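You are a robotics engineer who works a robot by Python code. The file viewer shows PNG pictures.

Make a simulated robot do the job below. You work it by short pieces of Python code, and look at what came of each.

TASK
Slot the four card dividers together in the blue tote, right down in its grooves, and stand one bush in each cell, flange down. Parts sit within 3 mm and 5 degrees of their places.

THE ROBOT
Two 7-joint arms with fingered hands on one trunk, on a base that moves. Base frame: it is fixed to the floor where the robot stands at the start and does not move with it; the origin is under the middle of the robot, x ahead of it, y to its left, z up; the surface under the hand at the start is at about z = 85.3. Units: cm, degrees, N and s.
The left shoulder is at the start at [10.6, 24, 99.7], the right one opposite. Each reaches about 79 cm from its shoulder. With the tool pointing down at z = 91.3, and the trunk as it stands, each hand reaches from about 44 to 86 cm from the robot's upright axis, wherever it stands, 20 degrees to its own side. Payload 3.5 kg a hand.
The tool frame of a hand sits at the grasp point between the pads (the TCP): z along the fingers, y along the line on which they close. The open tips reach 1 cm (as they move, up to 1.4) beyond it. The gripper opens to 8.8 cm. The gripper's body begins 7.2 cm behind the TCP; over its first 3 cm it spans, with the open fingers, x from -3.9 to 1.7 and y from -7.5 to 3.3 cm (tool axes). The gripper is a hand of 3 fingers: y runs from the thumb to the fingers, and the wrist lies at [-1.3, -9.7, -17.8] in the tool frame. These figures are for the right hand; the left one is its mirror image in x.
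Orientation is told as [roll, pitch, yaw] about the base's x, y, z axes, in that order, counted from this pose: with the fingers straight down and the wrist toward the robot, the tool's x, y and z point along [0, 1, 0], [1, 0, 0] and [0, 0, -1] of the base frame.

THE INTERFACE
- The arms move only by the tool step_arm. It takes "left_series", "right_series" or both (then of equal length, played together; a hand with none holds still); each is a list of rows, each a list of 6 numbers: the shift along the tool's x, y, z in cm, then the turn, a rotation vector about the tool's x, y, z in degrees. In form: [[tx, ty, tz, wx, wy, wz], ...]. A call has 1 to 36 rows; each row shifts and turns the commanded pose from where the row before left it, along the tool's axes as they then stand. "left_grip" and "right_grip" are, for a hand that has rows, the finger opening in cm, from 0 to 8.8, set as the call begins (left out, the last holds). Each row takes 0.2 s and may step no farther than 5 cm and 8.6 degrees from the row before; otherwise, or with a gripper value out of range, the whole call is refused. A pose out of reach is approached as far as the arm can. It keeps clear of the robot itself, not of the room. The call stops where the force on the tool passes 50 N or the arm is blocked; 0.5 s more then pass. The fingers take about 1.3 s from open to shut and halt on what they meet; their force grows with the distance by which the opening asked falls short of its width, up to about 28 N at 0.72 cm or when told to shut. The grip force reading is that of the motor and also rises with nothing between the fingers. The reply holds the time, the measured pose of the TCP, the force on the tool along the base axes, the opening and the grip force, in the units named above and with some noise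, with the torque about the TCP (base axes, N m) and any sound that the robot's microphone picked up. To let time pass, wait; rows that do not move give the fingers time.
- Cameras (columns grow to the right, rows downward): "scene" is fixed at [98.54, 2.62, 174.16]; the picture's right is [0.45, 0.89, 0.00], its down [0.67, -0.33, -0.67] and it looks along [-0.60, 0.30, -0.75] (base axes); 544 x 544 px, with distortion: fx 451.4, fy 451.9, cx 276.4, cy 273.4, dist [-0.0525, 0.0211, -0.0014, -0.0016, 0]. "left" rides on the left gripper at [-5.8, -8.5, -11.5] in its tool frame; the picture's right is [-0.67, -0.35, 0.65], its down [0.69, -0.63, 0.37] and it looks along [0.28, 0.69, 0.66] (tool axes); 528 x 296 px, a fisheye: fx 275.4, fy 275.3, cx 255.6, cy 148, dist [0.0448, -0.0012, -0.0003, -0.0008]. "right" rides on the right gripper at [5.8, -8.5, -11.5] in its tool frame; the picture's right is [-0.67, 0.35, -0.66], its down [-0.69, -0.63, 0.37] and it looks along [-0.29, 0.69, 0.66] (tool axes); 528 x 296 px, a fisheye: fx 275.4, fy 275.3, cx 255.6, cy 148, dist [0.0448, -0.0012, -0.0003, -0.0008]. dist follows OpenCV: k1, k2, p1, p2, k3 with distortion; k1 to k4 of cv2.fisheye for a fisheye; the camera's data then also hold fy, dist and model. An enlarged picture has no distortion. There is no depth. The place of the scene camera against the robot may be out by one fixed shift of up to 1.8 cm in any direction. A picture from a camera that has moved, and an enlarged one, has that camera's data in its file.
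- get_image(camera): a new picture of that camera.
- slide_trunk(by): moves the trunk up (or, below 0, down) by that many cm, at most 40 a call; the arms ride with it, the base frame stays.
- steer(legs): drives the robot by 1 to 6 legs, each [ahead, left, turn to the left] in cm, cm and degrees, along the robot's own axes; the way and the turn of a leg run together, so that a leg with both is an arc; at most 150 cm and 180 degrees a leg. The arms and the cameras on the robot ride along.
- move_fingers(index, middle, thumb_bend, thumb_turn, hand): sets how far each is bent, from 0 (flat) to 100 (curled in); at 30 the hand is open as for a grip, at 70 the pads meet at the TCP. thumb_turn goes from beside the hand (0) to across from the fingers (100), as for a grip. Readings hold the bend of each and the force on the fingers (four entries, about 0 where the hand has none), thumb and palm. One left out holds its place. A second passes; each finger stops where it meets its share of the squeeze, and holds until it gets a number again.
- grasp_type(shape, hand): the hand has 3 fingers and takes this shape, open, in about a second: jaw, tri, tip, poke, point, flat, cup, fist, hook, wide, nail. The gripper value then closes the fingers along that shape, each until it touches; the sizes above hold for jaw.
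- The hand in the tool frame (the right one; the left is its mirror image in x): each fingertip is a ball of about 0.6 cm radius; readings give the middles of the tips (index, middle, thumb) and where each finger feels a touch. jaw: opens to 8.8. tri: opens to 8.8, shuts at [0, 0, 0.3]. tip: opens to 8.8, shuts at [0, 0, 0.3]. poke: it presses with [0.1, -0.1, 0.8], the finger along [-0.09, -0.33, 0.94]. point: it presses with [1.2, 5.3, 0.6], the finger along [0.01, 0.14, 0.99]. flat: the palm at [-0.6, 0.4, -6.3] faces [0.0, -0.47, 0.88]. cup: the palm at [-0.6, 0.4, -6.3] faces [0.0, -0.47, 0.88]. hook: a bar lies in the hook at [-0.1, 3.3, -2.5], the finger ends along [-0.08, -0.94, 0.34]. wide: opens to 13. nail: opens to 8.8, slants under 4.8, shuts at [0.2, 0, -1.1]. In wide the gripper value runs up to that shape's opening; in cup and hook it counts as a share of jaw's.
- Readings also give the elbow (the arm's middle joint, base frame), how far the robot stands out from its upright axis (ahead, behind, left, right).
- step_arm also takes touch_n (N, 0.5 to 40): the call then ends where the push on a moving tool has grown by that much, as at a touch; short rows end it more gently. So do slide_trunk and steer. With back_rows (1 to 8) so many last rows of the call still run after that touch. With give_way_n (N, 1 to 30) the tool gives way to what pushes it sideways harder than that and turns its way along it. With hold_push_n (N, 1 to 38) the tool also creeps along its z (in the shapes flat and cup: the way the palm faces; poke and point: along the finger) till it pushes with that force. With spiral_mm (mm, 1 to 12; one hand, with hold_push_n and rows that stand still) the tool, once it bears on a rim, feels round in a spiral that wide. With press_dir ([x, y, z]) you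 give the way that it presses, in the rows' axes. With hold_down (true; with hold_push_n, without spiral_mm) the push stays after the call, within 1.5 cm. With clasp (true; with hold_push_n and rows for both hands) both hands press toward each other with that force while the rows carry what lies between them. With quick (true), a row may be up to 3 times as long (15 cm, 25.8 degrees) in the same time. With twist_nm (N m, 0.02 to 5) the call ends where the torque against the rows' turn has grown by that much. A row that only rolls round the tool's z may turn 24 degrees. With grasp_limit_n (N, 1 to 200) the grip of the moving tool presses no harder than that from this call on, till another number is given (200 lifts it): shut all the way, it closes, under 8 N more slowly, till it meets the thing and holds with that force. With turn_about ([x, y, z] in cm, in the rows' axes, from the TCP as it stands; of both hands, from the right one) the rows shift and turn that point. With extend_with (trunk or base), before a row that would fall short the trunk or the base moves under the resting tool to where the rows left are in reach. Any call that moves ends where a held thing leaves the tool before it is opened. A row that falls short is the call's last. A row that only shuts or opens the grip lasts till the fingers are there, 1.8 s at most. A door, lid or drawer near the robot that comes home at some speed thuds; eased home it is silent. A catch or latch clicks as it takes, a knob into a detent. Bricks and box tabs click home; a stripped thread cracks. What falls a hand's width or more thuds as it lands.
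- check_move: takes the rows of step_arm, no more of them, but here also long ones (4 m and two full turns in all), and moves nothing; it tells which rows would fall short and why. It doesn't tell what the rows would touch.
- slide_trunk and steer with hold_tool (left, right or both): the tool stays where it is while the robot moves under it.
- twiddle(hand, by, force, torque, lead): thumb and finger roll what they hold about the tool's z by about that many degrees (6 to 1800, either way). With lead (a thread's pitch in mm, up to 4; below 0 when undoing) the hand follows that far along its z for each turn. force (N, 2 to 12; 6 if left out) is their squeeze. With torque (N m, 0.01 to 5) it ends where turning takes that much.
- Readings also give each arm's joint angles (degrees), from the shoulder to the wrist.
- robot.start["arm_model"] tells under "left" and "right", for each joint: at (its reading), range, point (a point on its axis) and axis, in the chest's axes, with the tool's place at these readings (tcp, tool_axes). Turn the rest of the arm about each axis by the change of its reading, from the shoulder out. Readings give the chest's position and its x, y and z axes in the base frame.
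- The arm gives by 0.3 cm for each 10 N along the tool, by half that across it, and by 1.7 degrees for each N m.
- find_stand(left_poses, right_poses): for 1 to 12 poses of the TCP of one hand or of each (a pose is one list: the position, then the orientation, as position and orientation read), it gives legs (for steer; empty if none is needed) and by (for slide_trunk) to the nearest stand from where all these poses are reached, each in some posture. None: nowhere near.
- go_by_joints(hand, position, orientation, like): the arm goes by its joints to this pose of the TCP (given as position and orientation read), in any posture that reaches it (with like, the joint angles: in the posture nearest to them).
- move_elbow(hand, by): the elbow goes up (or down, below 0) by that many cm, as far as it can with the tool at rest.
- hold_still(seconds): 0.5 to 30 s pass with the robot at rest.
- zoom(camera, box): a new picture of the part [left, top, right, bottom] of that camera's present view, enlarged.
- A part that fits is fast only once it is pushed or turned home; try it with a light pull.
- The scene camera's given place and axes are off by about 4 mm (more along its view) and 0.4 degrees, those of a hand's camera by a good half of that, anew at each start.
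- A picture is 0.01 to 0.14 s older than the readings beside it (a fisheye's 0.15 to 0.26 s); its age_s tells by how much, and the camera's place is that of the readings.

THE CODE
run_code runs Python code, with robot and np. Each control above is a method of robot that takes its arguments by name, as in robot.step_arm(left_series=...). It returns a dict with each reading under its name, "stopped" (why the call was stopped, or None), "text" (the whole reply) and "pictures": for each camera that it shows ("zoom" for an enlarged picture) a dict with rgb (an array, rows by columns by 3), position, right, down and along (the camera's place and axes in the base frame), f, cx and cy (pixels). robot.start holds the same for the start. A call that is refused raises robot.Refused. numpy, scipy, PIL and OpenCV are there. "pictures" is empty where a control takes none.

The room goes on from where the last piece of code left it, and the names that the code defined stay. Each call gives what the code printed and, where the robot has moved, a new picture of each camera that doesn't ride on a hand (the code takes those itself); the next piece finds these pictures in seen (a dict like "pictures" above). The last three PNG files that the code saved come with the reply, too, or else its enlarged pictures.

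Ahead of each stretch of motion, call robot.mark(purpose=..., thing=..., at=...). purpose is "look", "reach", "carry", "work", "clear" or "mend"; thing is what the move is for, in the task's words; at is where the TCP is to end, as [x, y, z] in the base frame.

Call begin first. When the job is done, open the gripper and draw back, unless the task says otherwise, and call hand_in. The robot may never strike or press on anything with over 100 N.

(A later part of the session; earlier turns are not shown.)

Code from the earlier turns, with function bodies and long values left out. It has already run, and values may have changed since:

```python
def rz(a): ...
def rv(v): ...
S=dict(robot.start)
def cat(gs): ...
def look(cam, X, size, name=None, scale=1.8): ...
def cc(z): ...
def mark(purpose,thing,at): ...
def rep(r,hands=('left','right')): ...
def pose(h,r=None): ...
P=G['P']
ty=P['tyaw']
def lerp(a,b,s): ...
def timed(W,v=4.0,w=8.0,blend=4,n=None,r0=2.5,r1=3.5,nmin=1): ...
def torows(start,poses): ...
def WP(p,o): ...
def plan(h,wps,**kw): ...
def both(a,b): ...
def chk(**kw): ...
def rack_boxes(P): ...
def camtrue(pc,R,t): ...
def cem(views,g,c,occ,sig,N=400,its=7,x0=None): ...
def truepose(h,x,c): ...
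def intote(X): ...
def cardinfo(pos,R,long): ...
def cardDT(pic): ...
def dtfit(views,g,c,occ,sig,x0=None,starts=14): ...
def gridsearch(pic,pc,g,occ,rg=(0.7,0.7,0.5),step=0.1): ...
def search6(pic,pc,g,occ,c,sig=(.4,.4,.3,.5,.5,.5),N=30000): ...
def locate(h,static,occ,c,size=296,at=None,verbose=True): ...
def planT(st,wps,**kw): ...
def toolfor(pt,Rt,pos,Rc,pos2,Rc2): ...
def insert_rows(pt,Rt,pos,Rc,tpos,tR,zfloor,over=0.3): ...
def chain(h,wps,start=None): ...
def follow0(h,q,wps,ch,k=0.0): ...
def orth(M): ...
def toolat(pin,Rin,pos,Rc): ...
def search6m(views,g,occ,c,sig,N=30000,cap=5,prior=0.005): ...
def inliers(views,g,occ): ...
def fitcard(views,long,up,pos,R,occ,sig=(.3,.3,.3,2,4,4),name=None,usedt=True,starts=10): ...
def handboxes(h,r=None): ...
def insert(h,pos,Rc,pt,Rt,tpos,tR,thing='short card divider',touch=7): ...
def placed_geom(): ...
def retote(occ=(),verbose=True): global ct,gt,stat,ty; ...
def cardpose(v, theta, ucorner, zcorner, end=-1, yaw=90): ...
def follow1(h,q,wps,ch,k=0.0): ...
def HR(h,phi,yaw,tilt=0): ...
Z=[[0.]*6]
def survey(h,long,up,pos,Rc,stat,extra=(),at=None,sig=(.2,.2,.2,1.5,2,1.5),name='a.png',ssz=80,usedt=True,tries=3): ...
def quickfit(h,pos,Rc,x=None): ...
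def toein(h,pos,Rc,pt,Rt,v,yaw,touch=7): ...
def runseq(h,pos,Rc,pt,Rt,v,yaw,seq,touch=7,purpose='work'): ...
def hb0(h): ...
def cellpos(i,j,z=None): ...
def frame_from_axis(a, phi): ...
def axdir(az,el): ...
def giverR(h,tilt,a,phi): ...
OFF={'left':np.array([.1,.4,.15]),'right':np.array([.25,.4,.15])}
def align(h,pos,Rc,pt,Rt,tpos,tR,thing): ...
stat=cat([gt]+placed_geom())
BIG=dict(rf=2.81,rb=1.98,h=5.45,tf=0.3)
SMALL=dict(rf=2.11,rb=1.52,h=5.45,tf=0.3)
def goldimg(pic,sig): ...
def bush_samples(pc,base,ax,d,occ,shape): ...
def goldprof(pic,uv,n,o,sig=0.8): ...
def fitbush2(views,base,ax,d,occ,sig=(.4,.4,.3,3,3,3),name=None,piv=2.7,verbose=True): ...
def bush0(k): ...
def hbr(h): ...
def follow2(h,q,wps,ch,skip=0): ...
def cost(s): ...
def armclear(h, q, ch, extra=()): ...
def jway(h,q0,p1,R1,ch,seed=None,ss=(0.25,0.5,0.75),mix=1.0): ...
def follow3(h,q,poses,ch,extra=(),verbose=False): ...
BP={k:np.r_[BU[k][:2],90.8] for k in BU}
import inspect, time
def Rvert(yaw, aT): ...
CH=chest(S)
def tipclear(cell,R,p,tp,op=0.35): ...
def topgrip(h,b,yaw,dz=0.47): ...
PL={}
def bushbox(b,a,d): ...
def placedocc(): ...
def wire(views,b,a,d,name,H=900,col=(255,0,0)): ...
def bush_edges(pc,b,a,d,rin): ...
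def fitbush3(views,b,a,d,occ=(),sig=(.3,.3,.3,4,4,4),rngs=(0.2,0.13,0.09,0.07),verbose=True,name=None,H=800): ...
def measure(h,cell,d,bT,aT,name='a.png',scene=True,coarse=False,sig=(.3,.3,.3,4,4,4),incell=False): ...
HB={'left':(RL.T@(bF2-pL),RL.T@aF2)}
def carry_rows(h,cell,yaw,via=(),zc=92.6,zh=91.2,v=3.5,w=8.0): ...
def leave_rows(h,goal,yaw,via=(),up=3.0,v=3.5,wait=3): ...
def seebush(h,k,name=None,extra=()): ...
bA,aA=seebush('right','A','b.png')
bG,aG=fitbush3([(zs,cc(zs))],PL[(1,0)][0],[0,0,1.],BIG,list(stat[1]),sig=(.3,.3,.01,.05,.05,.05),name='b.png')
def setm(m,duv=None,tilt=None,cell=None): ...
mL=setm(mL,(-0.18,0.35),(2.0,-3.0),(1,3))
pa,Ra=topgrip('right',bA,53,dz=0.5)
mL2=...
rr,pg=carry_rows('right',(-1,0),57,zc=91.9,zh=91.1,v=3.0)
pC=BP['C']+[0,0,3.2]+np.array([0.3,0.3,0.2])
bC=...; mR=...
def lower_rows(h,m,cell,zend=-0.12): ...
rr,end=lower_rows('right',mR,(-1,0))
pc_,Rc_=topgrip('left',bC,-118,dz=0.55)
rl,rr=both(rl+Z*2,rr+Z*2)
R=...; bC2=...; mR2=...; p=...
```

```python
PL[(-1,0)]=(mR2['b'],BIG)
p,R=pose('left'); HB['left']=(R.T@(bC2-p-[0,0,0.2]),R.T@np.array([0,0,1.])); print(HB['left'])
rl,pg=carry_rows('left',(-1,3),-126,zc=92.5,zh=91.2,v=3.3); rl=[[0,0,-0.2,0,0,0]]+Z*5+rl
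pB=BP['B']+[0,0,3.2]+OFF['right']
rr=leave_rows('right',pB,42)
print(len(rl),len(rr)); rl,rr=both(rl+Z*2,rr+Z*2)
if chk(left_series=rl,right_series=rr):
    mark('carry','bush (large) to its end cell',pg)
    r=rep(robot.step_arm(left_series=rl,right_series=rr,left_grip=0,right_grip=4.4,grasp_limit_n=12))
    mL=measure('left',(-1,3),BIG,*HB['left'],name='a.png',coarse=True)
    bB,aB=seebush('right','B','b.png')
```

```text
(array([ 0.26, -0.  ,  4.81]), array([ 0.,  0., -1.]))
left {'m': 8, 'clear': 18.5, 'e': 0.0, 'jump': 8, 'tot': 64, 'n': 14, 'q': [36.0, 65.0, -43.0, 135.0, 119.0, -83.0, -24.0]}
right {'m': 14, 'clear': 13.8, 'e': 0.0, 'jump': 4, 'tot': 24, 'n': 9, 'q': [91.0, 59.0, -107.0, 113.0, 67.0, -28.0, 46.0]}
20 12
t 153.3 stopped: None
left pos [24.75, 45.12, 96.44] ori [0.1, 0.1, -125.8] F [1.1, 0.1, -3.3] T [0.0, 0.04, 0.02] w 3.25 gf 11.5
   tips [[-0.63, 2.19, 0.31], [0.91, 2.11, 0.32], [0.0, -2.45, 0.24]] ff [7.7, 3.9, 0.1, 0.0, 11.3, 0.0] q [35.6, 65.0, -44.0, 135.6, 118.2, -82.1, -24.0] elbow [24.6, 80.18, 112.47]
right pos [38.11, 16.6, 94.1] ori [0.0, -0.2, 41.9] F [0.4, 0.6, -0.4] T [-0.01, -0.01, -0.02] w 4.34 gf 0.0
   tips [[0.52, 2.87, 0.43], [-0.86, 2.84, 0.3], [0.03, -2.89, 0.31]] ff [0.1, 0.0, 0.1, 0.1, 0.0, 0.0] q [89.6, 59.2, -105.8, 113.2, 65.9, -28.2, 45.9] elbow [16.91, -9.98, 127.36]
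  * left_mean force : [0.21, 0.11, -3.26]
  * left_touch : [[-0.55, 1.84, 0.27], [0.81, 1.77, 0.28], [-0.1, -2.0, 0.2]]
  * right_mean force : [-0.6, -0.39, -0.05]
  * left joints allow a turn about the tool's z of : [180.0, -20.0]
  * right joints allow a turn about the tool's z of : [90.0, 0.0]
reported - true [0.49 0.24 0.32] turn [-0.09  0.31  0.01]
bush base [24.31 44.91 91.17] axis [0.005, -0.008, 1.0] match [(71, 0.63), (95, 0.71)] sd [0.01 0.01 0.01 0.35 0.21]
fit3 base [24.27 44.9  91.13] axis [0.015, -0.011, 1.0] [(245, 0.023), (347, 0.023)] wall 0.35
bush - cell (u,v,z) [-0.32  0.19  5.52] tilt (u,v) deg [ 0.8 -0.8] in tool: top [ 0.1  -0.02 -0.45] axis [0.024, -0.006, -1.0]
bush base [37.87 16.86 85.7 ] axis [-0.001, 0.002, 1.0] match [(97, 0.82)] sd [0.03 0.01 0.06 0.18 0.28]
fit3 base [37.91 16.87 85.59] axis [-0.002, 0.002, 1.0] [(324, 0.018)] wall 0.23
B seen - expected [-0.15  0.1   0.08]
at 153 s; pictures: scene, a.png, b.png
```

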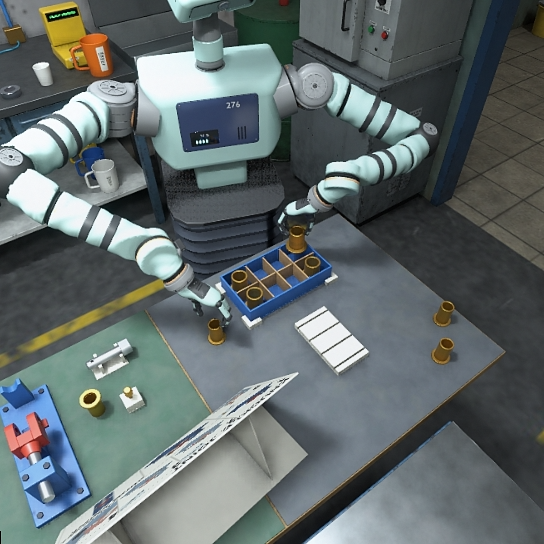

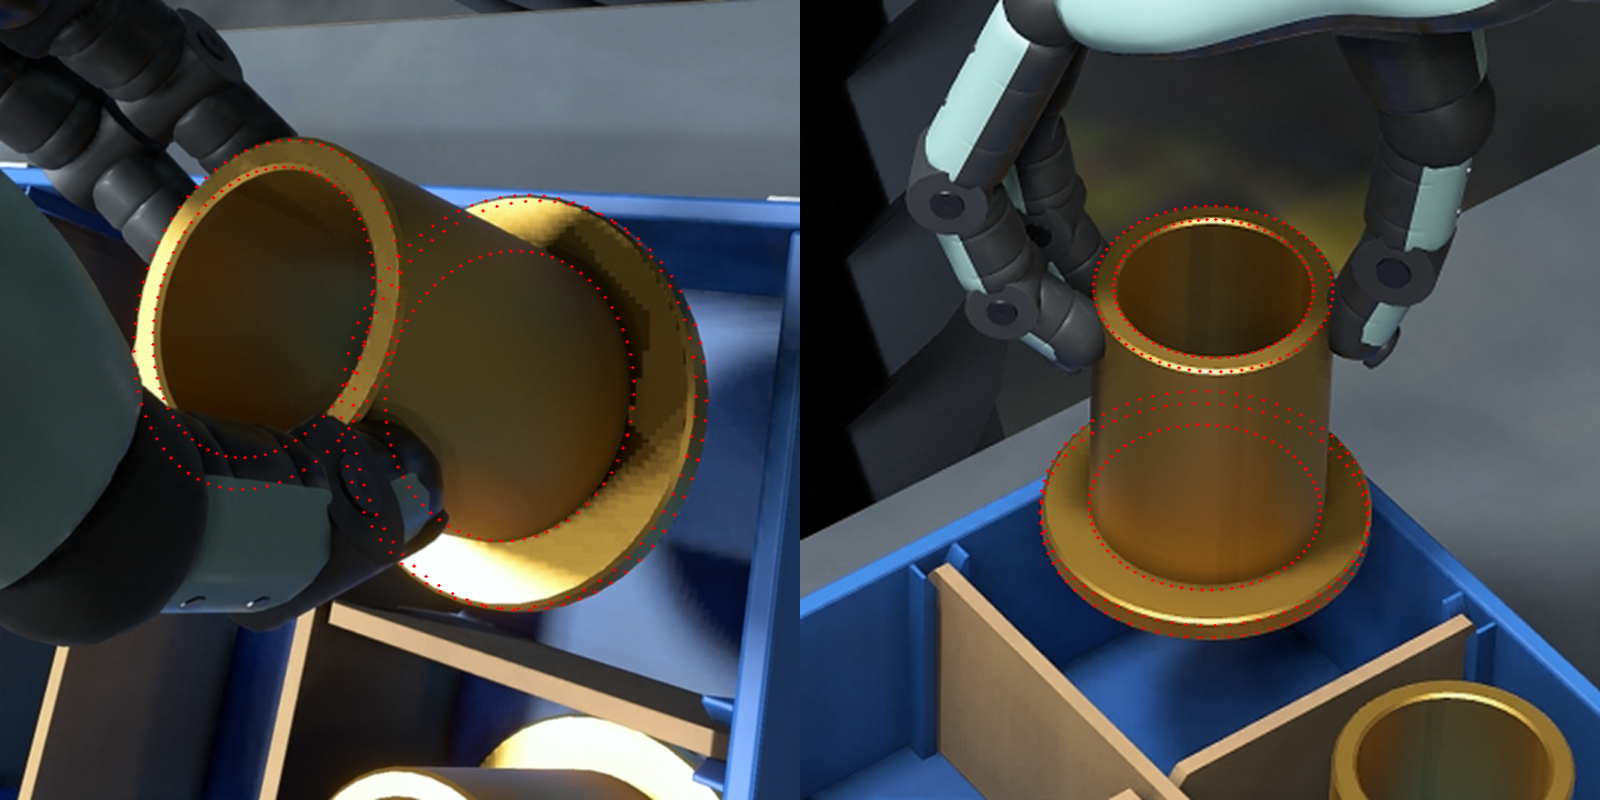

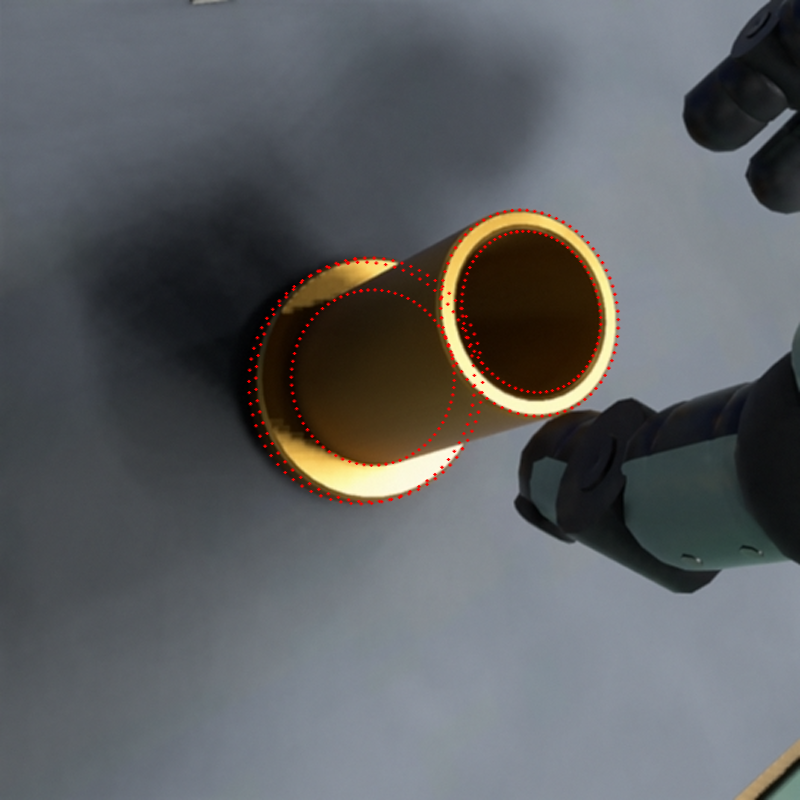

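```python
BIG['wall']=0.35; SMALL['wall']=0.25
src=inspect.getsource(fitbush3).replace("rin=d['rb']-0.35","rin=d['rb']-d['wall']").replace("-d['rb']+0.35)","-d['rb']+d['wall'])"); exec(src)
src=inspect.getsource(wire).replace("d['rb']-0.33","d['rb']-d['wall']"); exec(src)
rl,end=lower_rows('left',mL,(-1,3)); print(len(rl),end)
pb_,Rb_=topgrip('right',bB,42,dz=0.38)
rr=Z*2+plan('right',[(pb_,Rb_)],v=0.8,nmin=7)
rl,rr=both(rl+Z*2,rr+Z*2)
if chk(left_series=rl,right_series=rr):
    mark('carry','bush (large) into its end cell',end)
    r=rep(robot.step_arm(left_series=rl,right_series=rr,touch_n=5))
    mL2=measure('left',(-1,3),BIG,mL['bT'],mL['aT'],name='a.png')
    bB2,_=seebush('right','B','b.png'); p,R=pose('right'); print('B top in tool',R.T@(bB2+[0,0,5.45]-p))
```

```text
12 [25.02 45.04 90.8 ]
t 157.0 stopped: None
left pos [25.09, 44.97, 90.92] ori [0.9, 0.1, -125.8] F [1.0, 1.3, 1.1] T [0.0, 0.01, 0.0] w 3.24 gf 12.0
   tips [[-0.52, 2.2, 0.31], [0.91, 2.19, 0.28], [-0.06, -2.39, 0.27]] ff [7.3, 4.0, 0.1, 0.1, 11.6, 0.1] q [28.9, 60.3, -45.8, 130.6, 109.9, -81.3, -30.1] elbow [22.57, 79.42, 108.84]
right pos [37.89, 17.14, 90.57] ori [0.0, -0.2, 41.9] F [0.1, 0.4, 0.5] T [-0.01, -0.01, -0.02] w 4.34 gf 0.0
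   tips [[0.52, 2.87, 0.43], [-0.86, 2.84, 0.3], [0.03, -2.89, 0.31]] ff [0.0, 0.0, 0.0, 0.0, 0.1, 0.0] q [83.4, 56.6, -103.4, 111.0, 59.1, -29.2, 49.1] elbow [17.12, -9.69, 124.12]
  * left_mean force : [0.86, 0.53, 0.82]
  * left_touch : [[-0.54, 1.88, 0.29], [0.71, 1.79, 0.33], [-0.17, -1.96, 0.25]]
  * right_mean force : [-0.13, 0.15, 0.04]
  * left joints allow a turn about the tool's z of : [210.0, -50.0]
  * right joints allow a turn about the tool's z of : [90.0, -10.0]
reported - true [ 0.37  0.01 -0.06] turn [-0.17 -0.08 -0.01]
fit3 base [24.71 44.64 85.79] axis [0.01, 0.007, 1.0] [(145, 0.029), (188, 0.018)] wall 0.33
bush - cell (u,v,z) [ 0.07 -0.13  0.18] tilt (u,v) deg [0.6 0.3] in tool: top [ 0.2   0.21 -0.26] axis [0.017, -0.015, -1.0]
bush base [37.79 17.02 85.59] axis [-0.001, -0.0, 1.0] match [(71, 0.72)] sd [0.04 0.01 0.07 0.18 0.28]
fit3 base [37.85 17.03 85.48] axis [-0.001, -0.0, 1.0] [(259, 0.012)] wall 0.22
B seen - expected [-0.21  0.26 -0.03]
B top in tool [-0.05 -0.1  -0.36]
at 157 s; pictures: scene, a.png, b.png
```

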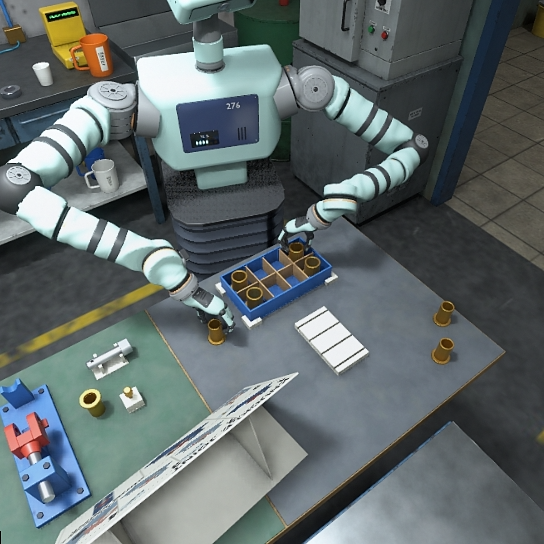

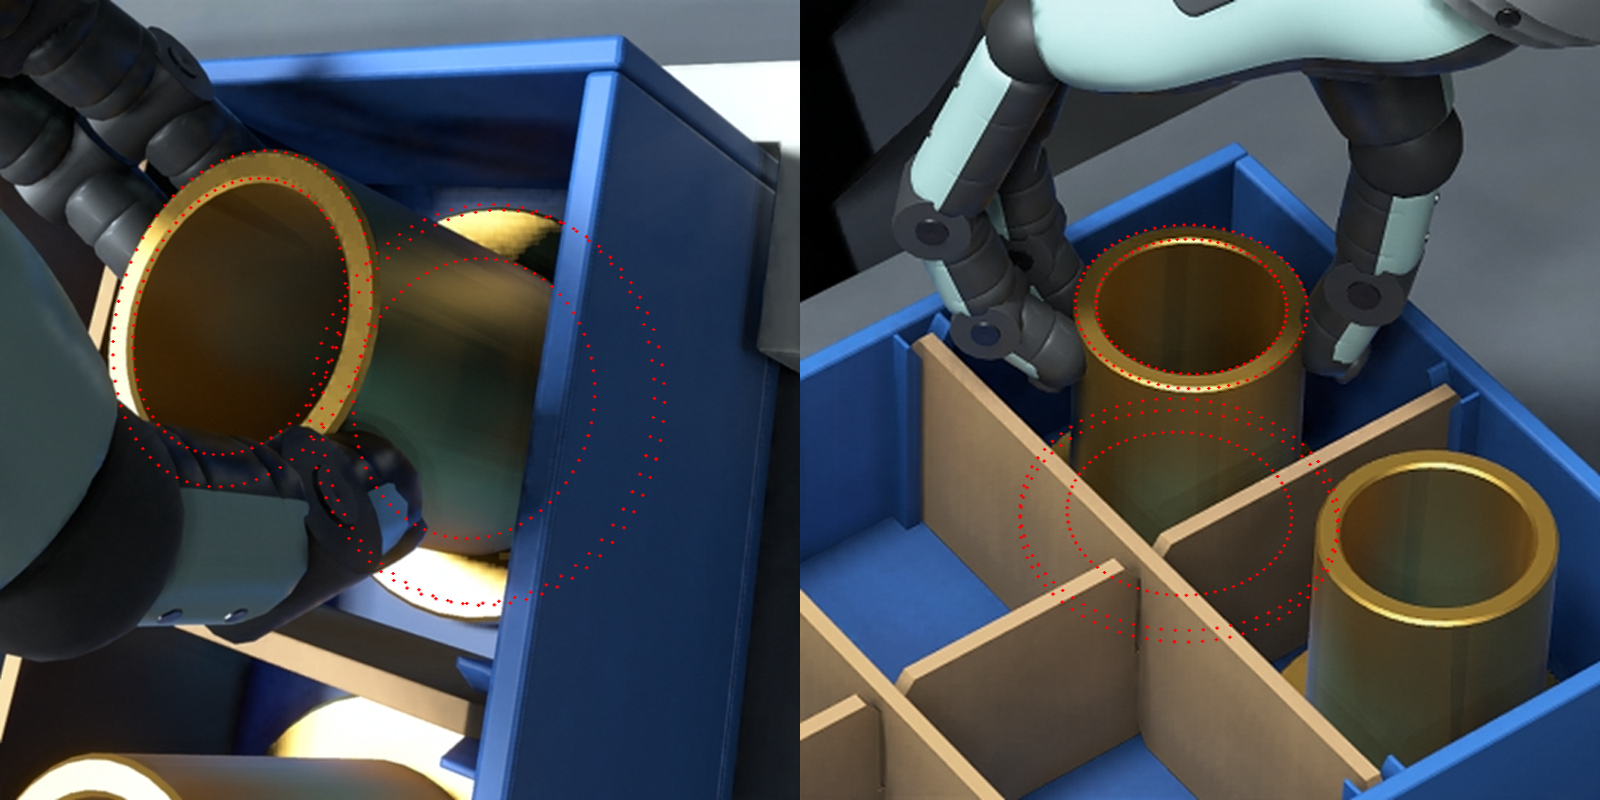

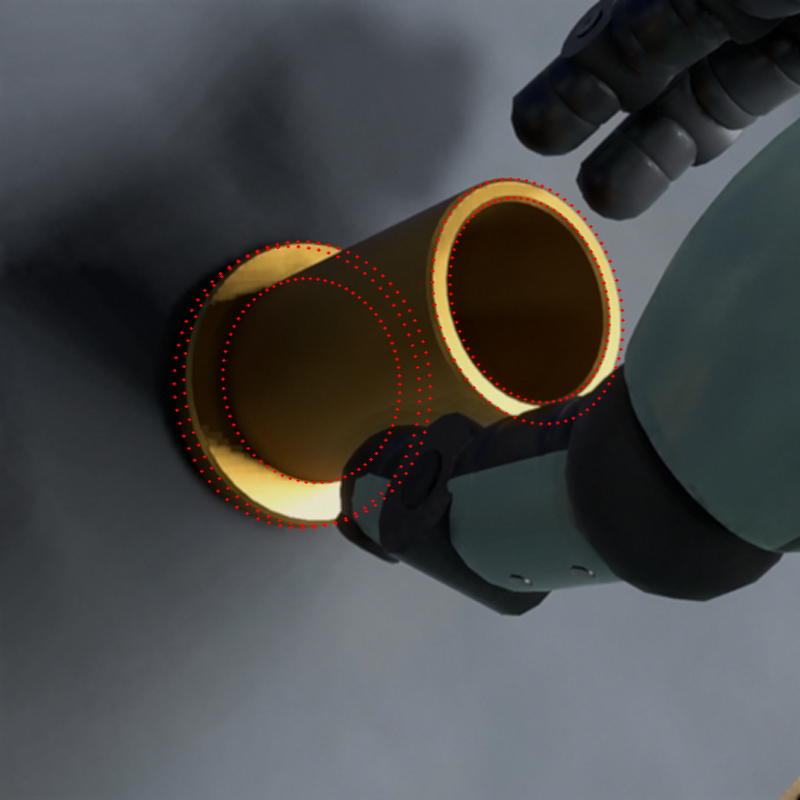

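```python
def scenecheck(cell,d,name=None,b0=None):
    zs=look('scene',[cellpos(*cell,89)],52); oc=list(stat[1])+sum([bushbox(b,np.array([0,0,1.]),dd) for c,(b,dd) in PL.items() if c!=cell],[])
    b,a=fitbush3([(zs,cc(zs))],cellpos(*cell) if b0 is None else np.r_[b0[:2],P['fl']],[0,0,1.],d,oc,sig=(.3,.3,.003,.02,.02,.02),name=name,rngs=(0.3,0.2,0.13,0.09,0.07),verbose=False)
    print(cell,'off the middle (u,v)',((b-cellpos(*cell))@rz(ty))[:2].round(2)); return b
for c in [(1,0),(1,3),(-1,0)]: PL[c]=(scenecheck(c,BIG),BIG)
bCc=scenecheck((-1,3),BIG,'a.png')
qL=np.array(S['left_joint angles']); qR=np.array(S['right_joint angles'])
for k,yaws in (('E',(-50,-70,-90)),('D',(-70,-90,-110))):
    for yaw in yaws:
        for cell in [(1,1),(-1,2)]:
            W=[pose('left'),WP(BP[k]+[0,0,3],(0,0,yaw)),WP(BP[k],(0,0,yaw)),WP(BP[k]+[0,0,7],(0,0,yaw)),WP(cellpos(*cell,97),(0,0,-138)),WP(cellpos(*cell,90.6),(0,0,-138))]
            print(k,yaw,cell,follow3('left',qL,timed(W,blend=1),CH)[0])
for cell in [(-1,1),(-1,2),(1,1)]:
    W=[pose('right'),WP(BP['B']+[0,0,7],(0,0,42)),WP(cellpos(*cell,97),(0,0,42)),WP(cellpos(*cell,90.6),(0,0,42))]; ps=timed(W,blend=1)
    print(cell,follow3('right',qR,ps,CH)[0],chk(right_series=torows(pose('right'),ps)))
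zH=look('scene',[np.array([41,-16,87.])],190,'b.png')
```

```text
(1, 0) off the middle (u,v) [ 0.03 -0.07]
(1, 3) off the middle (u,v) [0.03 0.02]
(-1, 0) off the middle (u,v) [-0.08 -0.1 ]
(-1, 3) off the middle (u,v) [ 0.03 -0.04]
E -50 (1, 1) {'m': 15, 'clear': 13.1, 'e': 0.0, 'jump': 13, 'tot': 167, 'n': 29, 'q': [49.0, 37.0, -52.0, 101.0, 121.0, -97.0, -36.0]}
E -50 (-1, 2) {'m': 15, 'clear': 12.9, 'e': 0.0, 'jump': 14, 'tot': 182, 'n': 29, 'q': [40.0, 46.0, -52.0, 120.0, 115.0, -92.0, -30.0]}
E -70 (1, 1) {'m': 0, 'clear': 13.3, 'e': 89.5, 'jump': 35, 'tot': 363, 'n': 28, 'q': [170.0, 3.0, 10.0, 2.0, 144.0, -142.0, -172.0]}
E -70 (-1, 2) {'m': 0, 'clear': 13.3, 'e': 89.6, 'jump': 35, 'tot': 380, 'n': 29, 'q': [170.0, 9.0, 9.0, 2.0, 141.0, -142.0, -172.0]}
E -90 (1, 1) {'m': 0, 'clear': 13.1, 'e': 4.6, 'jump': 37, 'tot': 275, 'n': 28, 'q': [48.0, 37.0, -51.0, 101.0, 121.0, -98.0, -36.0]}
E -90 (-1, 2) {'m': 0, 'clear': 12.9, 'e': 4.7, 'jump': 37, 'tot': 295, 'n': 29, 'q': [39.0, 45.0, -51.0, 120.0, 115.0, -94.0, -29.0]}
D -70 (1, 1) {'m': 15, 'clear': 13.1, 'e': 0.0, 'jump': 11, 'tot': 147, 'n': 27, 'q': [50.0, 38.0, -53.0, 101.0, 121.0, -95.0, -37.0]}
D -70 (-1, 2) {'m': 15, 'clear': 12.9, 'e': 0.0, 'jump': 11, 'tot': 163, 'n': 28, 'q': [41.0, 46.0, -53.0, 120.0, 115.0, -91.0, -30.0]}
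D -90 (1, 1) {'m': 15, 'clear': 13.1, 'e': 0.0, 'jump': 17, 'tot': 183, 'n': 27, 'q': [50.0, 38.0, -53.0, 101.0, 121.0, -95.0, -37.0]}
D -90 (-1, 2) {'m': 15, 'clear': 12.9, 'e': 0.0, 'jump': 15, 'tot': 202, 'n': 28, 'q': [41.0, 46.0, -53.0, 120.0, 115.0, -91.0, -30.0]}
D -110 (1, 1) {'m': 0, 'clear': 13.1, 'e': 1.6, 'jump': 36, 'tot': 247, 'n': 27, 'q': [48.0, 37.0, -51.0, 100.0, 121.0, -98.0, -36.0]}
D -110 (-1, 2) {'m': 0, 'clear': 12.9, 'e': 1.8, 'jump': 26, 'tot': 265, 'n': 28, 'q': [39.0, 45.0, -51.0, 120.0, 115.0, -94.0, -29.0]}
(-1, 1) {'m': 11, 'clear': 12.9, 'e': 0.0, 'jump': 12, 'tot': 80, 'n': 12, 'q': [82.0, 33.0, -100.0, 128.0, 46.0, -68.0, 98.0]} True
(-1, 2) {'m': 14, 'clear': 12.9, 'e': 0.0, 'jump': 13, 'tot': 88, 'n': 13, 'q': [85.0, 22.0, -100.0, 123.0, 49.0, -73.0, 104.0]} True
(1, 1) {'m': 23, 'clear': 12.9, 'e': 0.0, 'jump': 13, 'tot': 68, 'n': 11, 'q': [86.0, 31.0, -99.0, 114.0, 51.0, -56.0, 86.0]} True
at 157 s; pictures: scene, a.png, b.png
```

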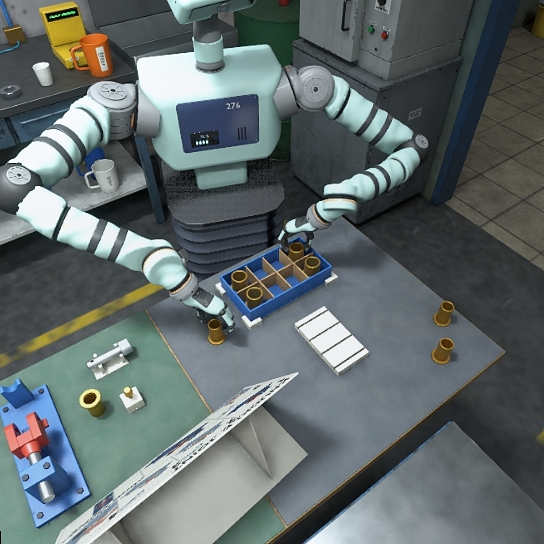

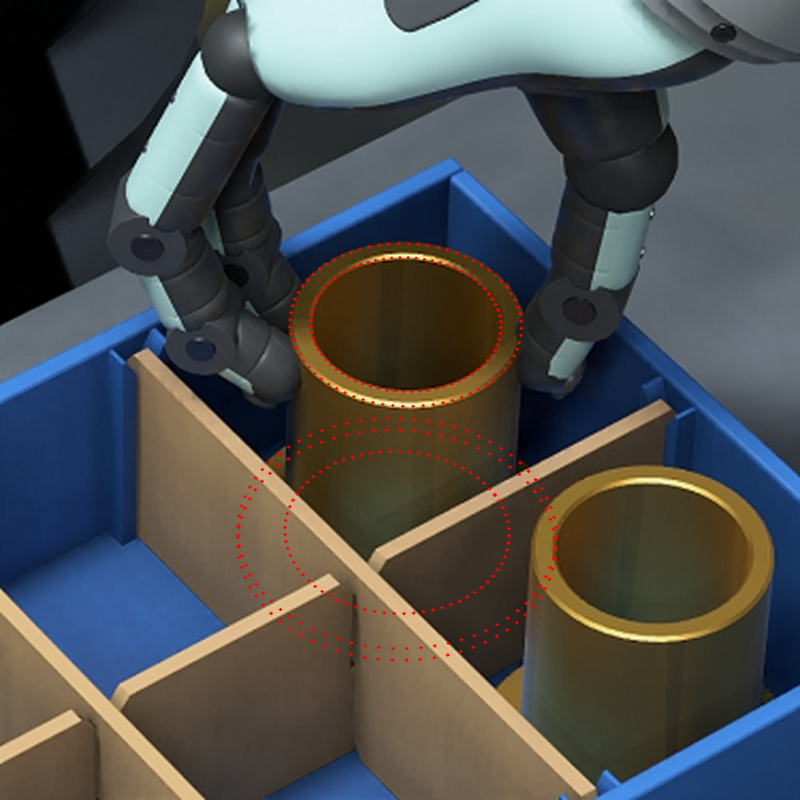

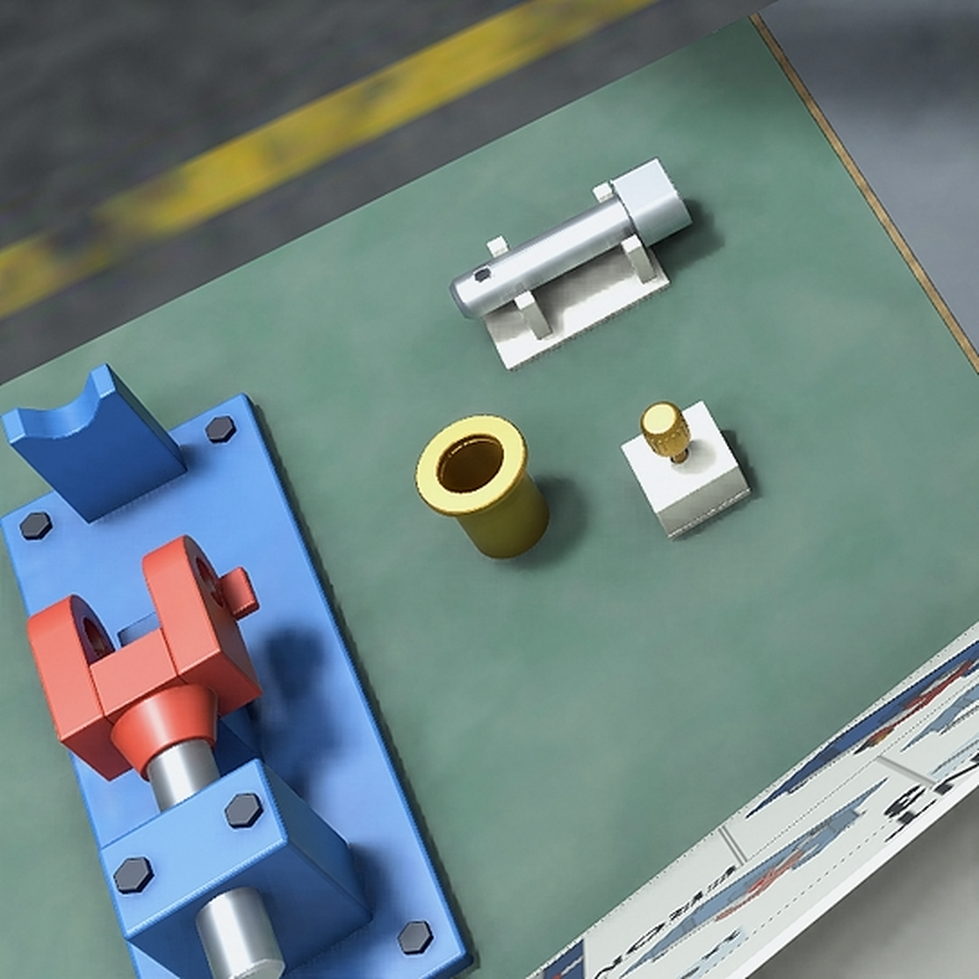

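```python
PL[(-1,3)]=(bCc,BIG)
p,R=pose('right'); HB['right']=(R.T@(bB2-p),R.T@np.array([0,0,1.])); print(HB['right'])
rr,pg=carry_rows('right',(-1,1),41,zc=92.6,zh=91.2,v=3.3); rr=Z*6+rr
pE=BP['E']+[0,0,3.2]+np.array([0.15,0.25,0.25])
rl=leave_rows('left',pE,-45,v=4)
print(len(rl),len(rr)); rl,rr=both(rl+Z*2,rr+Z*2)
if chk(left_series=rl,right_series=rr):
    mark('carry','bush (small) to its middle cell',pg)
    r=rep(robot.step_arm(left_series=rl,right_series=rr,left_grip=4.45,right_grip=0,grasp_limit_n=11))
    mR=measure('right',(-1,1),SMALL,*HB['right'],name='a.png',coarse=True)
    OFF['left']=np.array([0.15,0.25,0.25]); bE,aE=seebush('left','E','b.png')
```

```text
(array([-0.05, -0.12,  5.09]), array([ 0.,  0., -1.]))
right {'m': 11, 'clear': 18.3, 'e': 0.0, 'jump': 10, 'tot': 65, 'n': 12, 'q': [91.0, 35.0, -96.0, 132.0, 56.0, -70.0, 100.0]}
left {'m': 12, 'clear': 14.0, 'e': 0.0, 'jump': 10, 'tot': 89, 'n': 15, 'q': [56.0, 51.0, -37.0, 48.0, 107.0, -68.0, -20.0]}
18 18
t 163.0 stopped: None
left pos [66.23, 60.39, 94.4] ori [0.0, -0.4, -45.4] F [1.0, -0.1, 0.3] T [0.02, -0.02, 0.0] w 4.44 gf 0.0
   tips [[-0.5, 2.84, 0.36], [0.92, 2.8, 0.34], [0.0, -2.92, 0.33]] ff [0.0, 0.0, 0.0, 0.1, 0.0, 0.1] q [54.8, 53.1, -37.1, 51.8, 107.0, -67.7, -18.8] elbow [31.43, 72.94, 113.94]
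right pos [26.46, 34.03, 96.45] ori [0.1, 0.2, 41.3] F [-0.8, 0.3, -1.9] T [0.01, -0.02, -0.02] w 2.46 gf 10.9
   tips [[0.58, 1.61, 0.32], [-0.94, 1.8, 0.31], [0.01, -1.92, 0.21]] ff [6.8, 3.3, 0.1, 0.0, 9.9, 0.0] q [91.5, 35.2, -95.8, 133.2, 56.7, -70.5, 100.6] elbow [24.47, -0.23, 124.2]
  * left_mean force : [-0.13, -0.21, -0.02]
  * right_mean force : [0.22, -0.1, -1.9]
  * right_touch : [[0.39, 1.3, 0.29], [-0.74, 1.41, 0.27], [-0.03, -1.53, 0.18]]
  * left joints allow a turn about the tool's z of : [20.0, -130.0]
  * right joints allow a turn about the tool's z of : [50.0, -40.0]
reported - true [0.19 0.45 0.29] turn [-0.33 -0.01 -0.01]
bush base [26.19 33.39 91.22] axis [0.011, -0.001, 1.0] match [(83, 0.42), (107, 0.64)] sd [0.01 0.01 0.02 0.19 0.38]
fit3 base [26.23 33.43 91.17] axis [0.018, -0.008, 1.0] [(241, 0.023), (332, 0.018)] wall 0.26
bush - cell (u,v,z) [-0.09  0.02  5.56] tilt (u,v) deg [ 1.  -0.6] in tool: top [-0.19 -0.09 -0.46] axis [-0.012, 0.008, -1.0]
bush base [66.02 60.25 85.8 ] axis [-0.002, -0.001, 1.0] match [(99, 0.97)] sd [0.03 0.01 0.06 0.17 0.27]
fit3 base [66.06 60.25 85.7 ] axis [-0.002, -0.0, 1.0] [(346, 0.012)] wall 0.22
E seen - expected [-0.15 -0.09  0.09]
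at 163 s; pictures: scene, a.png, b.png
```

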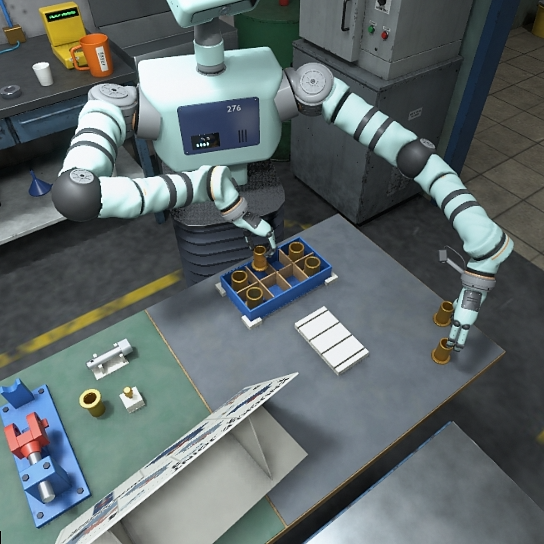

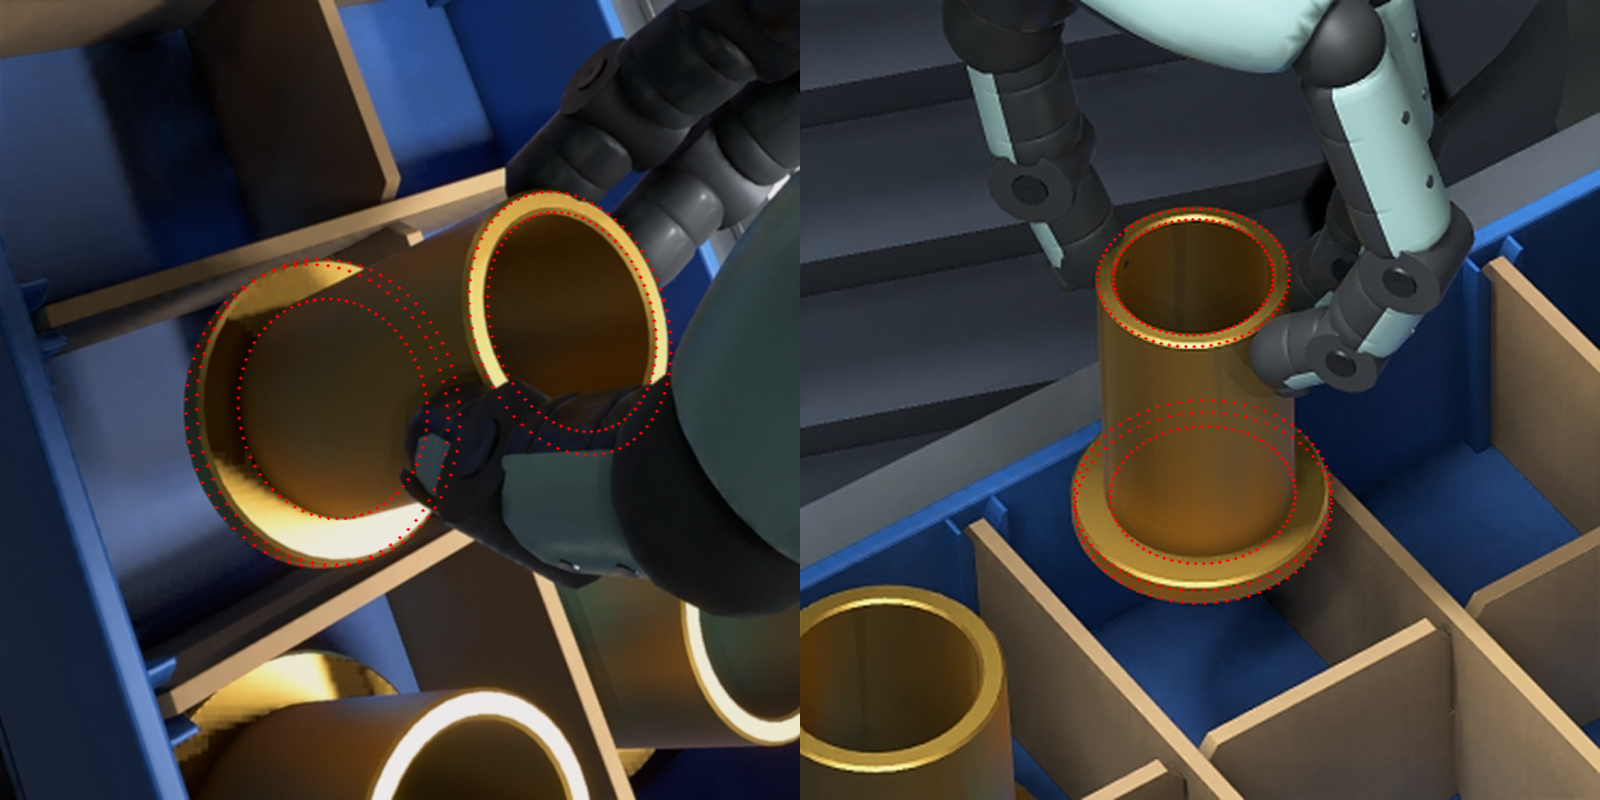

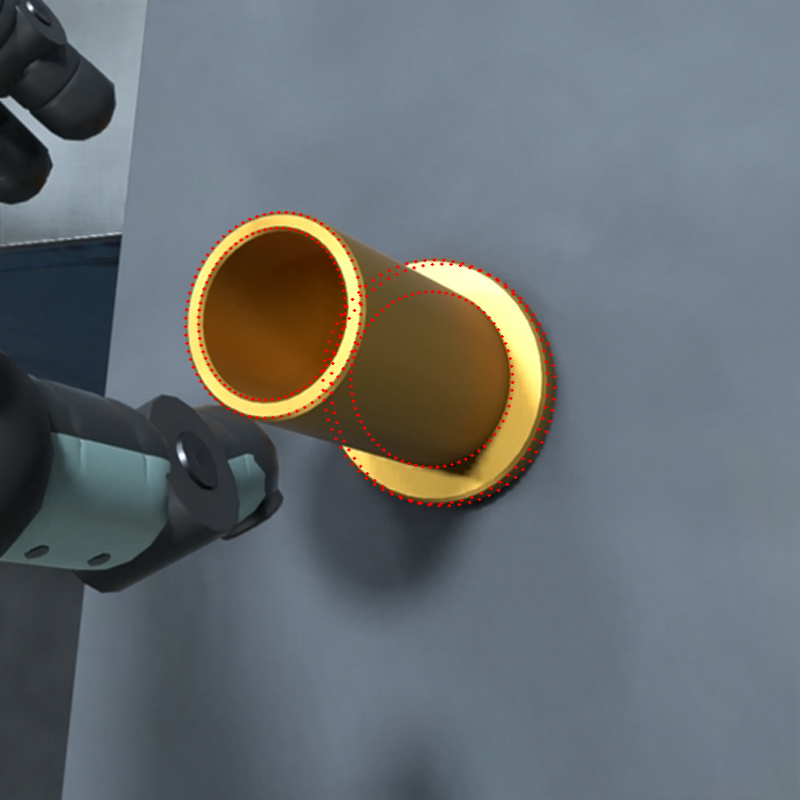

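```python
rr,end=lower_rows('right',mR,(-1,1),zend=-0.08); print(len(rr),end)
pe_,Re_=topgrip('left',bE,-45,dz=0.42)
rl=Z*2+plan('left',[(pe_,Re_)],v=0.8,nmin=7)
rl,rr=both(rl+Z*2,rr+Z*2)
if chk(left_series=rl,right_series=rr):
    mark('carry','bush (small) into its middle cell',end)
    r=rep(robot.step_arm(left_series=rl,right_series=rr,touch_n=4.5))
    mR2=measure('right',(-1,1),SMALL,mR['bT'],mR['aT'],name='a.png'); bBc=scenecheck((-1,1),SMALL)
    bE2,_=seebush('left','E','b.png'); p,R=pose('left'); print('E top in tool',R.T@(bE2+[0,0,5.45]-p))
```

```text
12 [26.46 34.06 90.8 ]
t 166.5 stopped: None
left pos [66.0, 59.99, 90.66] ori [-0.3, 0.0, -44.9] F [-1.0, 0.7, 0.4] T [0.0, -0.05, -0.02] w 4.44 gf 0.0
   tips [[-0.5, 2.84, 0.36], [0.92, 2.8, 0.34], [0.0, -2.92, 0.33]] ff [0.0, 0.0, 0.0, 0.1, 0.1, 0.0] q [53.1, 49.7, -37.1, 48.2, 105.1, -64.4, -22.2] elbow [31.58, 71.58, 112.2]
right pos [26.71, 33.88, 90.95] ori [-0.9, -0.3, 41.0] F [0.2, 0.5, 1.5] T [-0.05, 0.03, 0.0] w 2.32 gf 11.1
   tips [[0.46, 1.51, 0.33], [-0.94, 1.69, 0.32], [0.0, -2.03, 0.24]] ff [6.9, 3.9, 0.0, 0.0, 10.5, 0.0] q [83.1, 31.9, -99.7, 128.3, 46.8, -71.4, 100.4] elbow [24.16, -0.08, 119.05]
  * left_mean force : [-0.11, -0.07, -0.01]
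  * right_mean force : [0.67, 0.3, 1.33]
  * right_touch : [[0.32, 1.19, 0.43], [-0.86, 1.28, 0.36], [-0.18, -1.61, 0.33]]
  * left joints allow a turn about the tool's z of : [10.0, -120.0]
  * right joints allow a turn about the tool's z of : [50.0, -90.0]
reported - true [0.14 0.42 0.27] turn [-0.3   0.09 -0.11]
fit3 base [26.42 33.18 85.61] axis [0.01, -0.003, 1.0] [(175, 0.023), (198, 0.018)] wall 0.27
bush - cell (u,v,z) [ 0.07 -0.24  0.  ] tilt (u,v) deg [ 0.5 -0.2] in tool: top [-0.16 -0.27 -0.38] axis [-0.021, 0.015, -1.0]
(-1, 1) off the middle (u,v) [ 0.12 -0.28]
bush base [66.12 60.29 85.71] axis [-0.001, -0.0, 1.0] match [(68, 0.96)] sd [0.04 0.02 0.08 0.17 0.28]
fit3 base [66.19 60.29 85.63] axis [-0.001, 0.001, 1.0] [(311, 0.012)] wall 0.22
E seen - expected [-0.02 -0.06  0.02]
E top in tool [ 0.34 -0.07 -0.42]
at 167 s; pictures: scene, a.png, b.png
```

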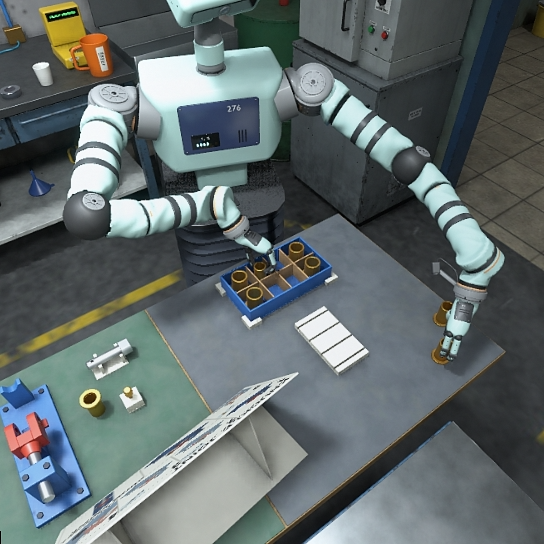

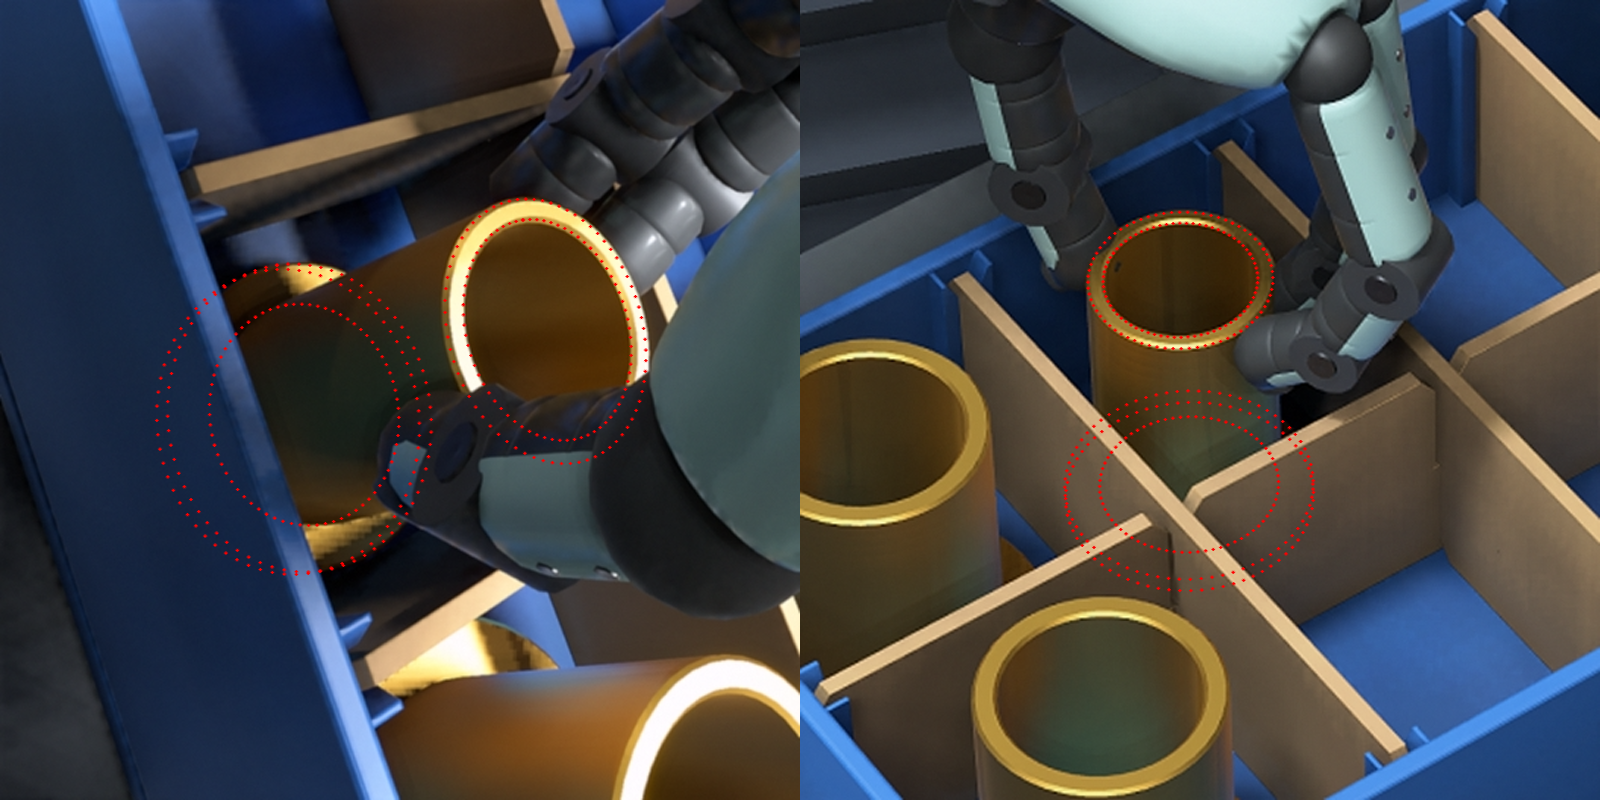

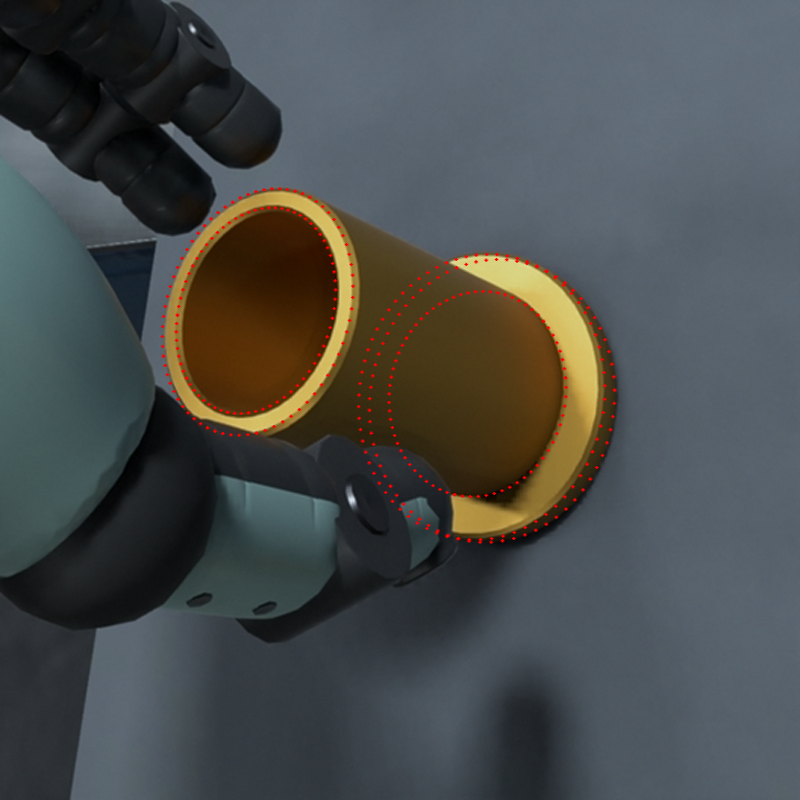

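```python
def nudge_rows(h,duv,lift=0.2):
    p,R=pose(h); dv=rz(ty)@np.r_[duv,0]; up=np.array([0,0,lift])
    return [list(map(float,np.r_[x@R,0,0,0])) for x in (up,dv*0.6,dv*0.4,-up*0.9)]
rr=nudge_rows('right',(-0.09,0.27))+Z*2; rl=[[0.15,0,0,0,0,0]]+Z*5
mark('carry','bush (small) into its middle cell',pose('right')[0]+rz(ty)@[-0.09,0.27,0])
r=rep(robot.step_arm(left_series=rl,right_series=rr,left_grip=0,grasp_limit_n=11))
mR2=measure('right',(-1,1),SMALL,mR2['bT'],mR2['aT'],name='a.png'); bBc=scenecheck((-1,1),SMALL)
bE2,_=seebush('left','E','b.png'); p,R=pose('left'); print('E top in tool',R.T@(bE2+[0,0,5.45]-p))
```

```text
t 168.1 stopped: None
left pos [65.99, 60.22, 90.58] ori [-0.3, 0.0, -44.9] F [0.8, -0.3, 0.5] T [0.01, -0.01, -0.05] w 2.42 gf 11.1
   tips [[-0.54, 1.75, 0.25], [0.91, 1.71, 0.28], [-0.01, -1.97, 0.33]] ff [7.0, 3.2, 0.1, 0.0, 9.9, 0.1] q [53.2, 49.6, -37.0, 47.7, 105.3, -64.5, -22.7] elbow [31.74, 71.82, 112.12]
right pos [26.48, 34.21, 91.04] ori [-0.9, -0.3, 41.0] F [0.3, 0.6, 1.0] T [0.0, -0.03, 0.01] w 2.33 gf 10.5
   tips [[0.46, 1.51, 0.33], [-0.94, 1.69, 0.32], [-0.09, -1.91, 0.18]] ff [6.5, 4.3, 0.0, 0.1, 10.6, 0.0] q [83.0, 31.3, -99.6, 128.4, 47.0, -72.3, 101.0] elbow [24.34, 0.67, 118.96]
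  * left_mean force : [0.26, -0.16, 0.13]
  * left_touch : [[-0.42, 1.42, 0.3], [0.76, 1.27, 0.33], [0.05, -1.67, 0.38]]
  * right_mean force : [0.79, -0.41, 0.79]
  * right_touch : [[0.3, 1.22, 0.35], [-0.82, 1.33, 0.34], [-0.26, -1.6, 0.24]]
  * left joints allow a turn about the tool's z of : [10.0, -120.0]
  * right joints allow a turn about the tool's z of : [50.0, -90.0]
reported - true [0.31 0.53 0.24] turn [-0.43 -0.01 -0.02]
fit3 base [26.21 33.42 85.6 ] axis [0.012, -0.003, 1.0] [(178, 0.018), (195, 0.012)] wall 0.27
bush - cell (u,v,z) [-0.1   0.02 -0.01] tilt (u,v) deg [ 0.6 -0.3] in tool: top [-0.28 -0.1  -0.25] axis [-0.02, 0.017, -1.0]
(-1, 1) off the middle (u,v) [-0.02 -0.01]
bush base [66.04 60.22 85.7 ] axis [-0.001, -0.002, 1.0] match [(75, 0.95)] sd [0.04 0.01 0.07 0.18 0.29]
fit3 base [66.09 60.21 85.64] axis [-0.001, -0.001, 1.0] [(280, 0.012)] wall 0.22
E seen - expected [-0.12 -0.13  0.03]
E top in tool [ 0.07  0.08 -0.51]
at 168 s; pictures: scene, a.png, b.png
```

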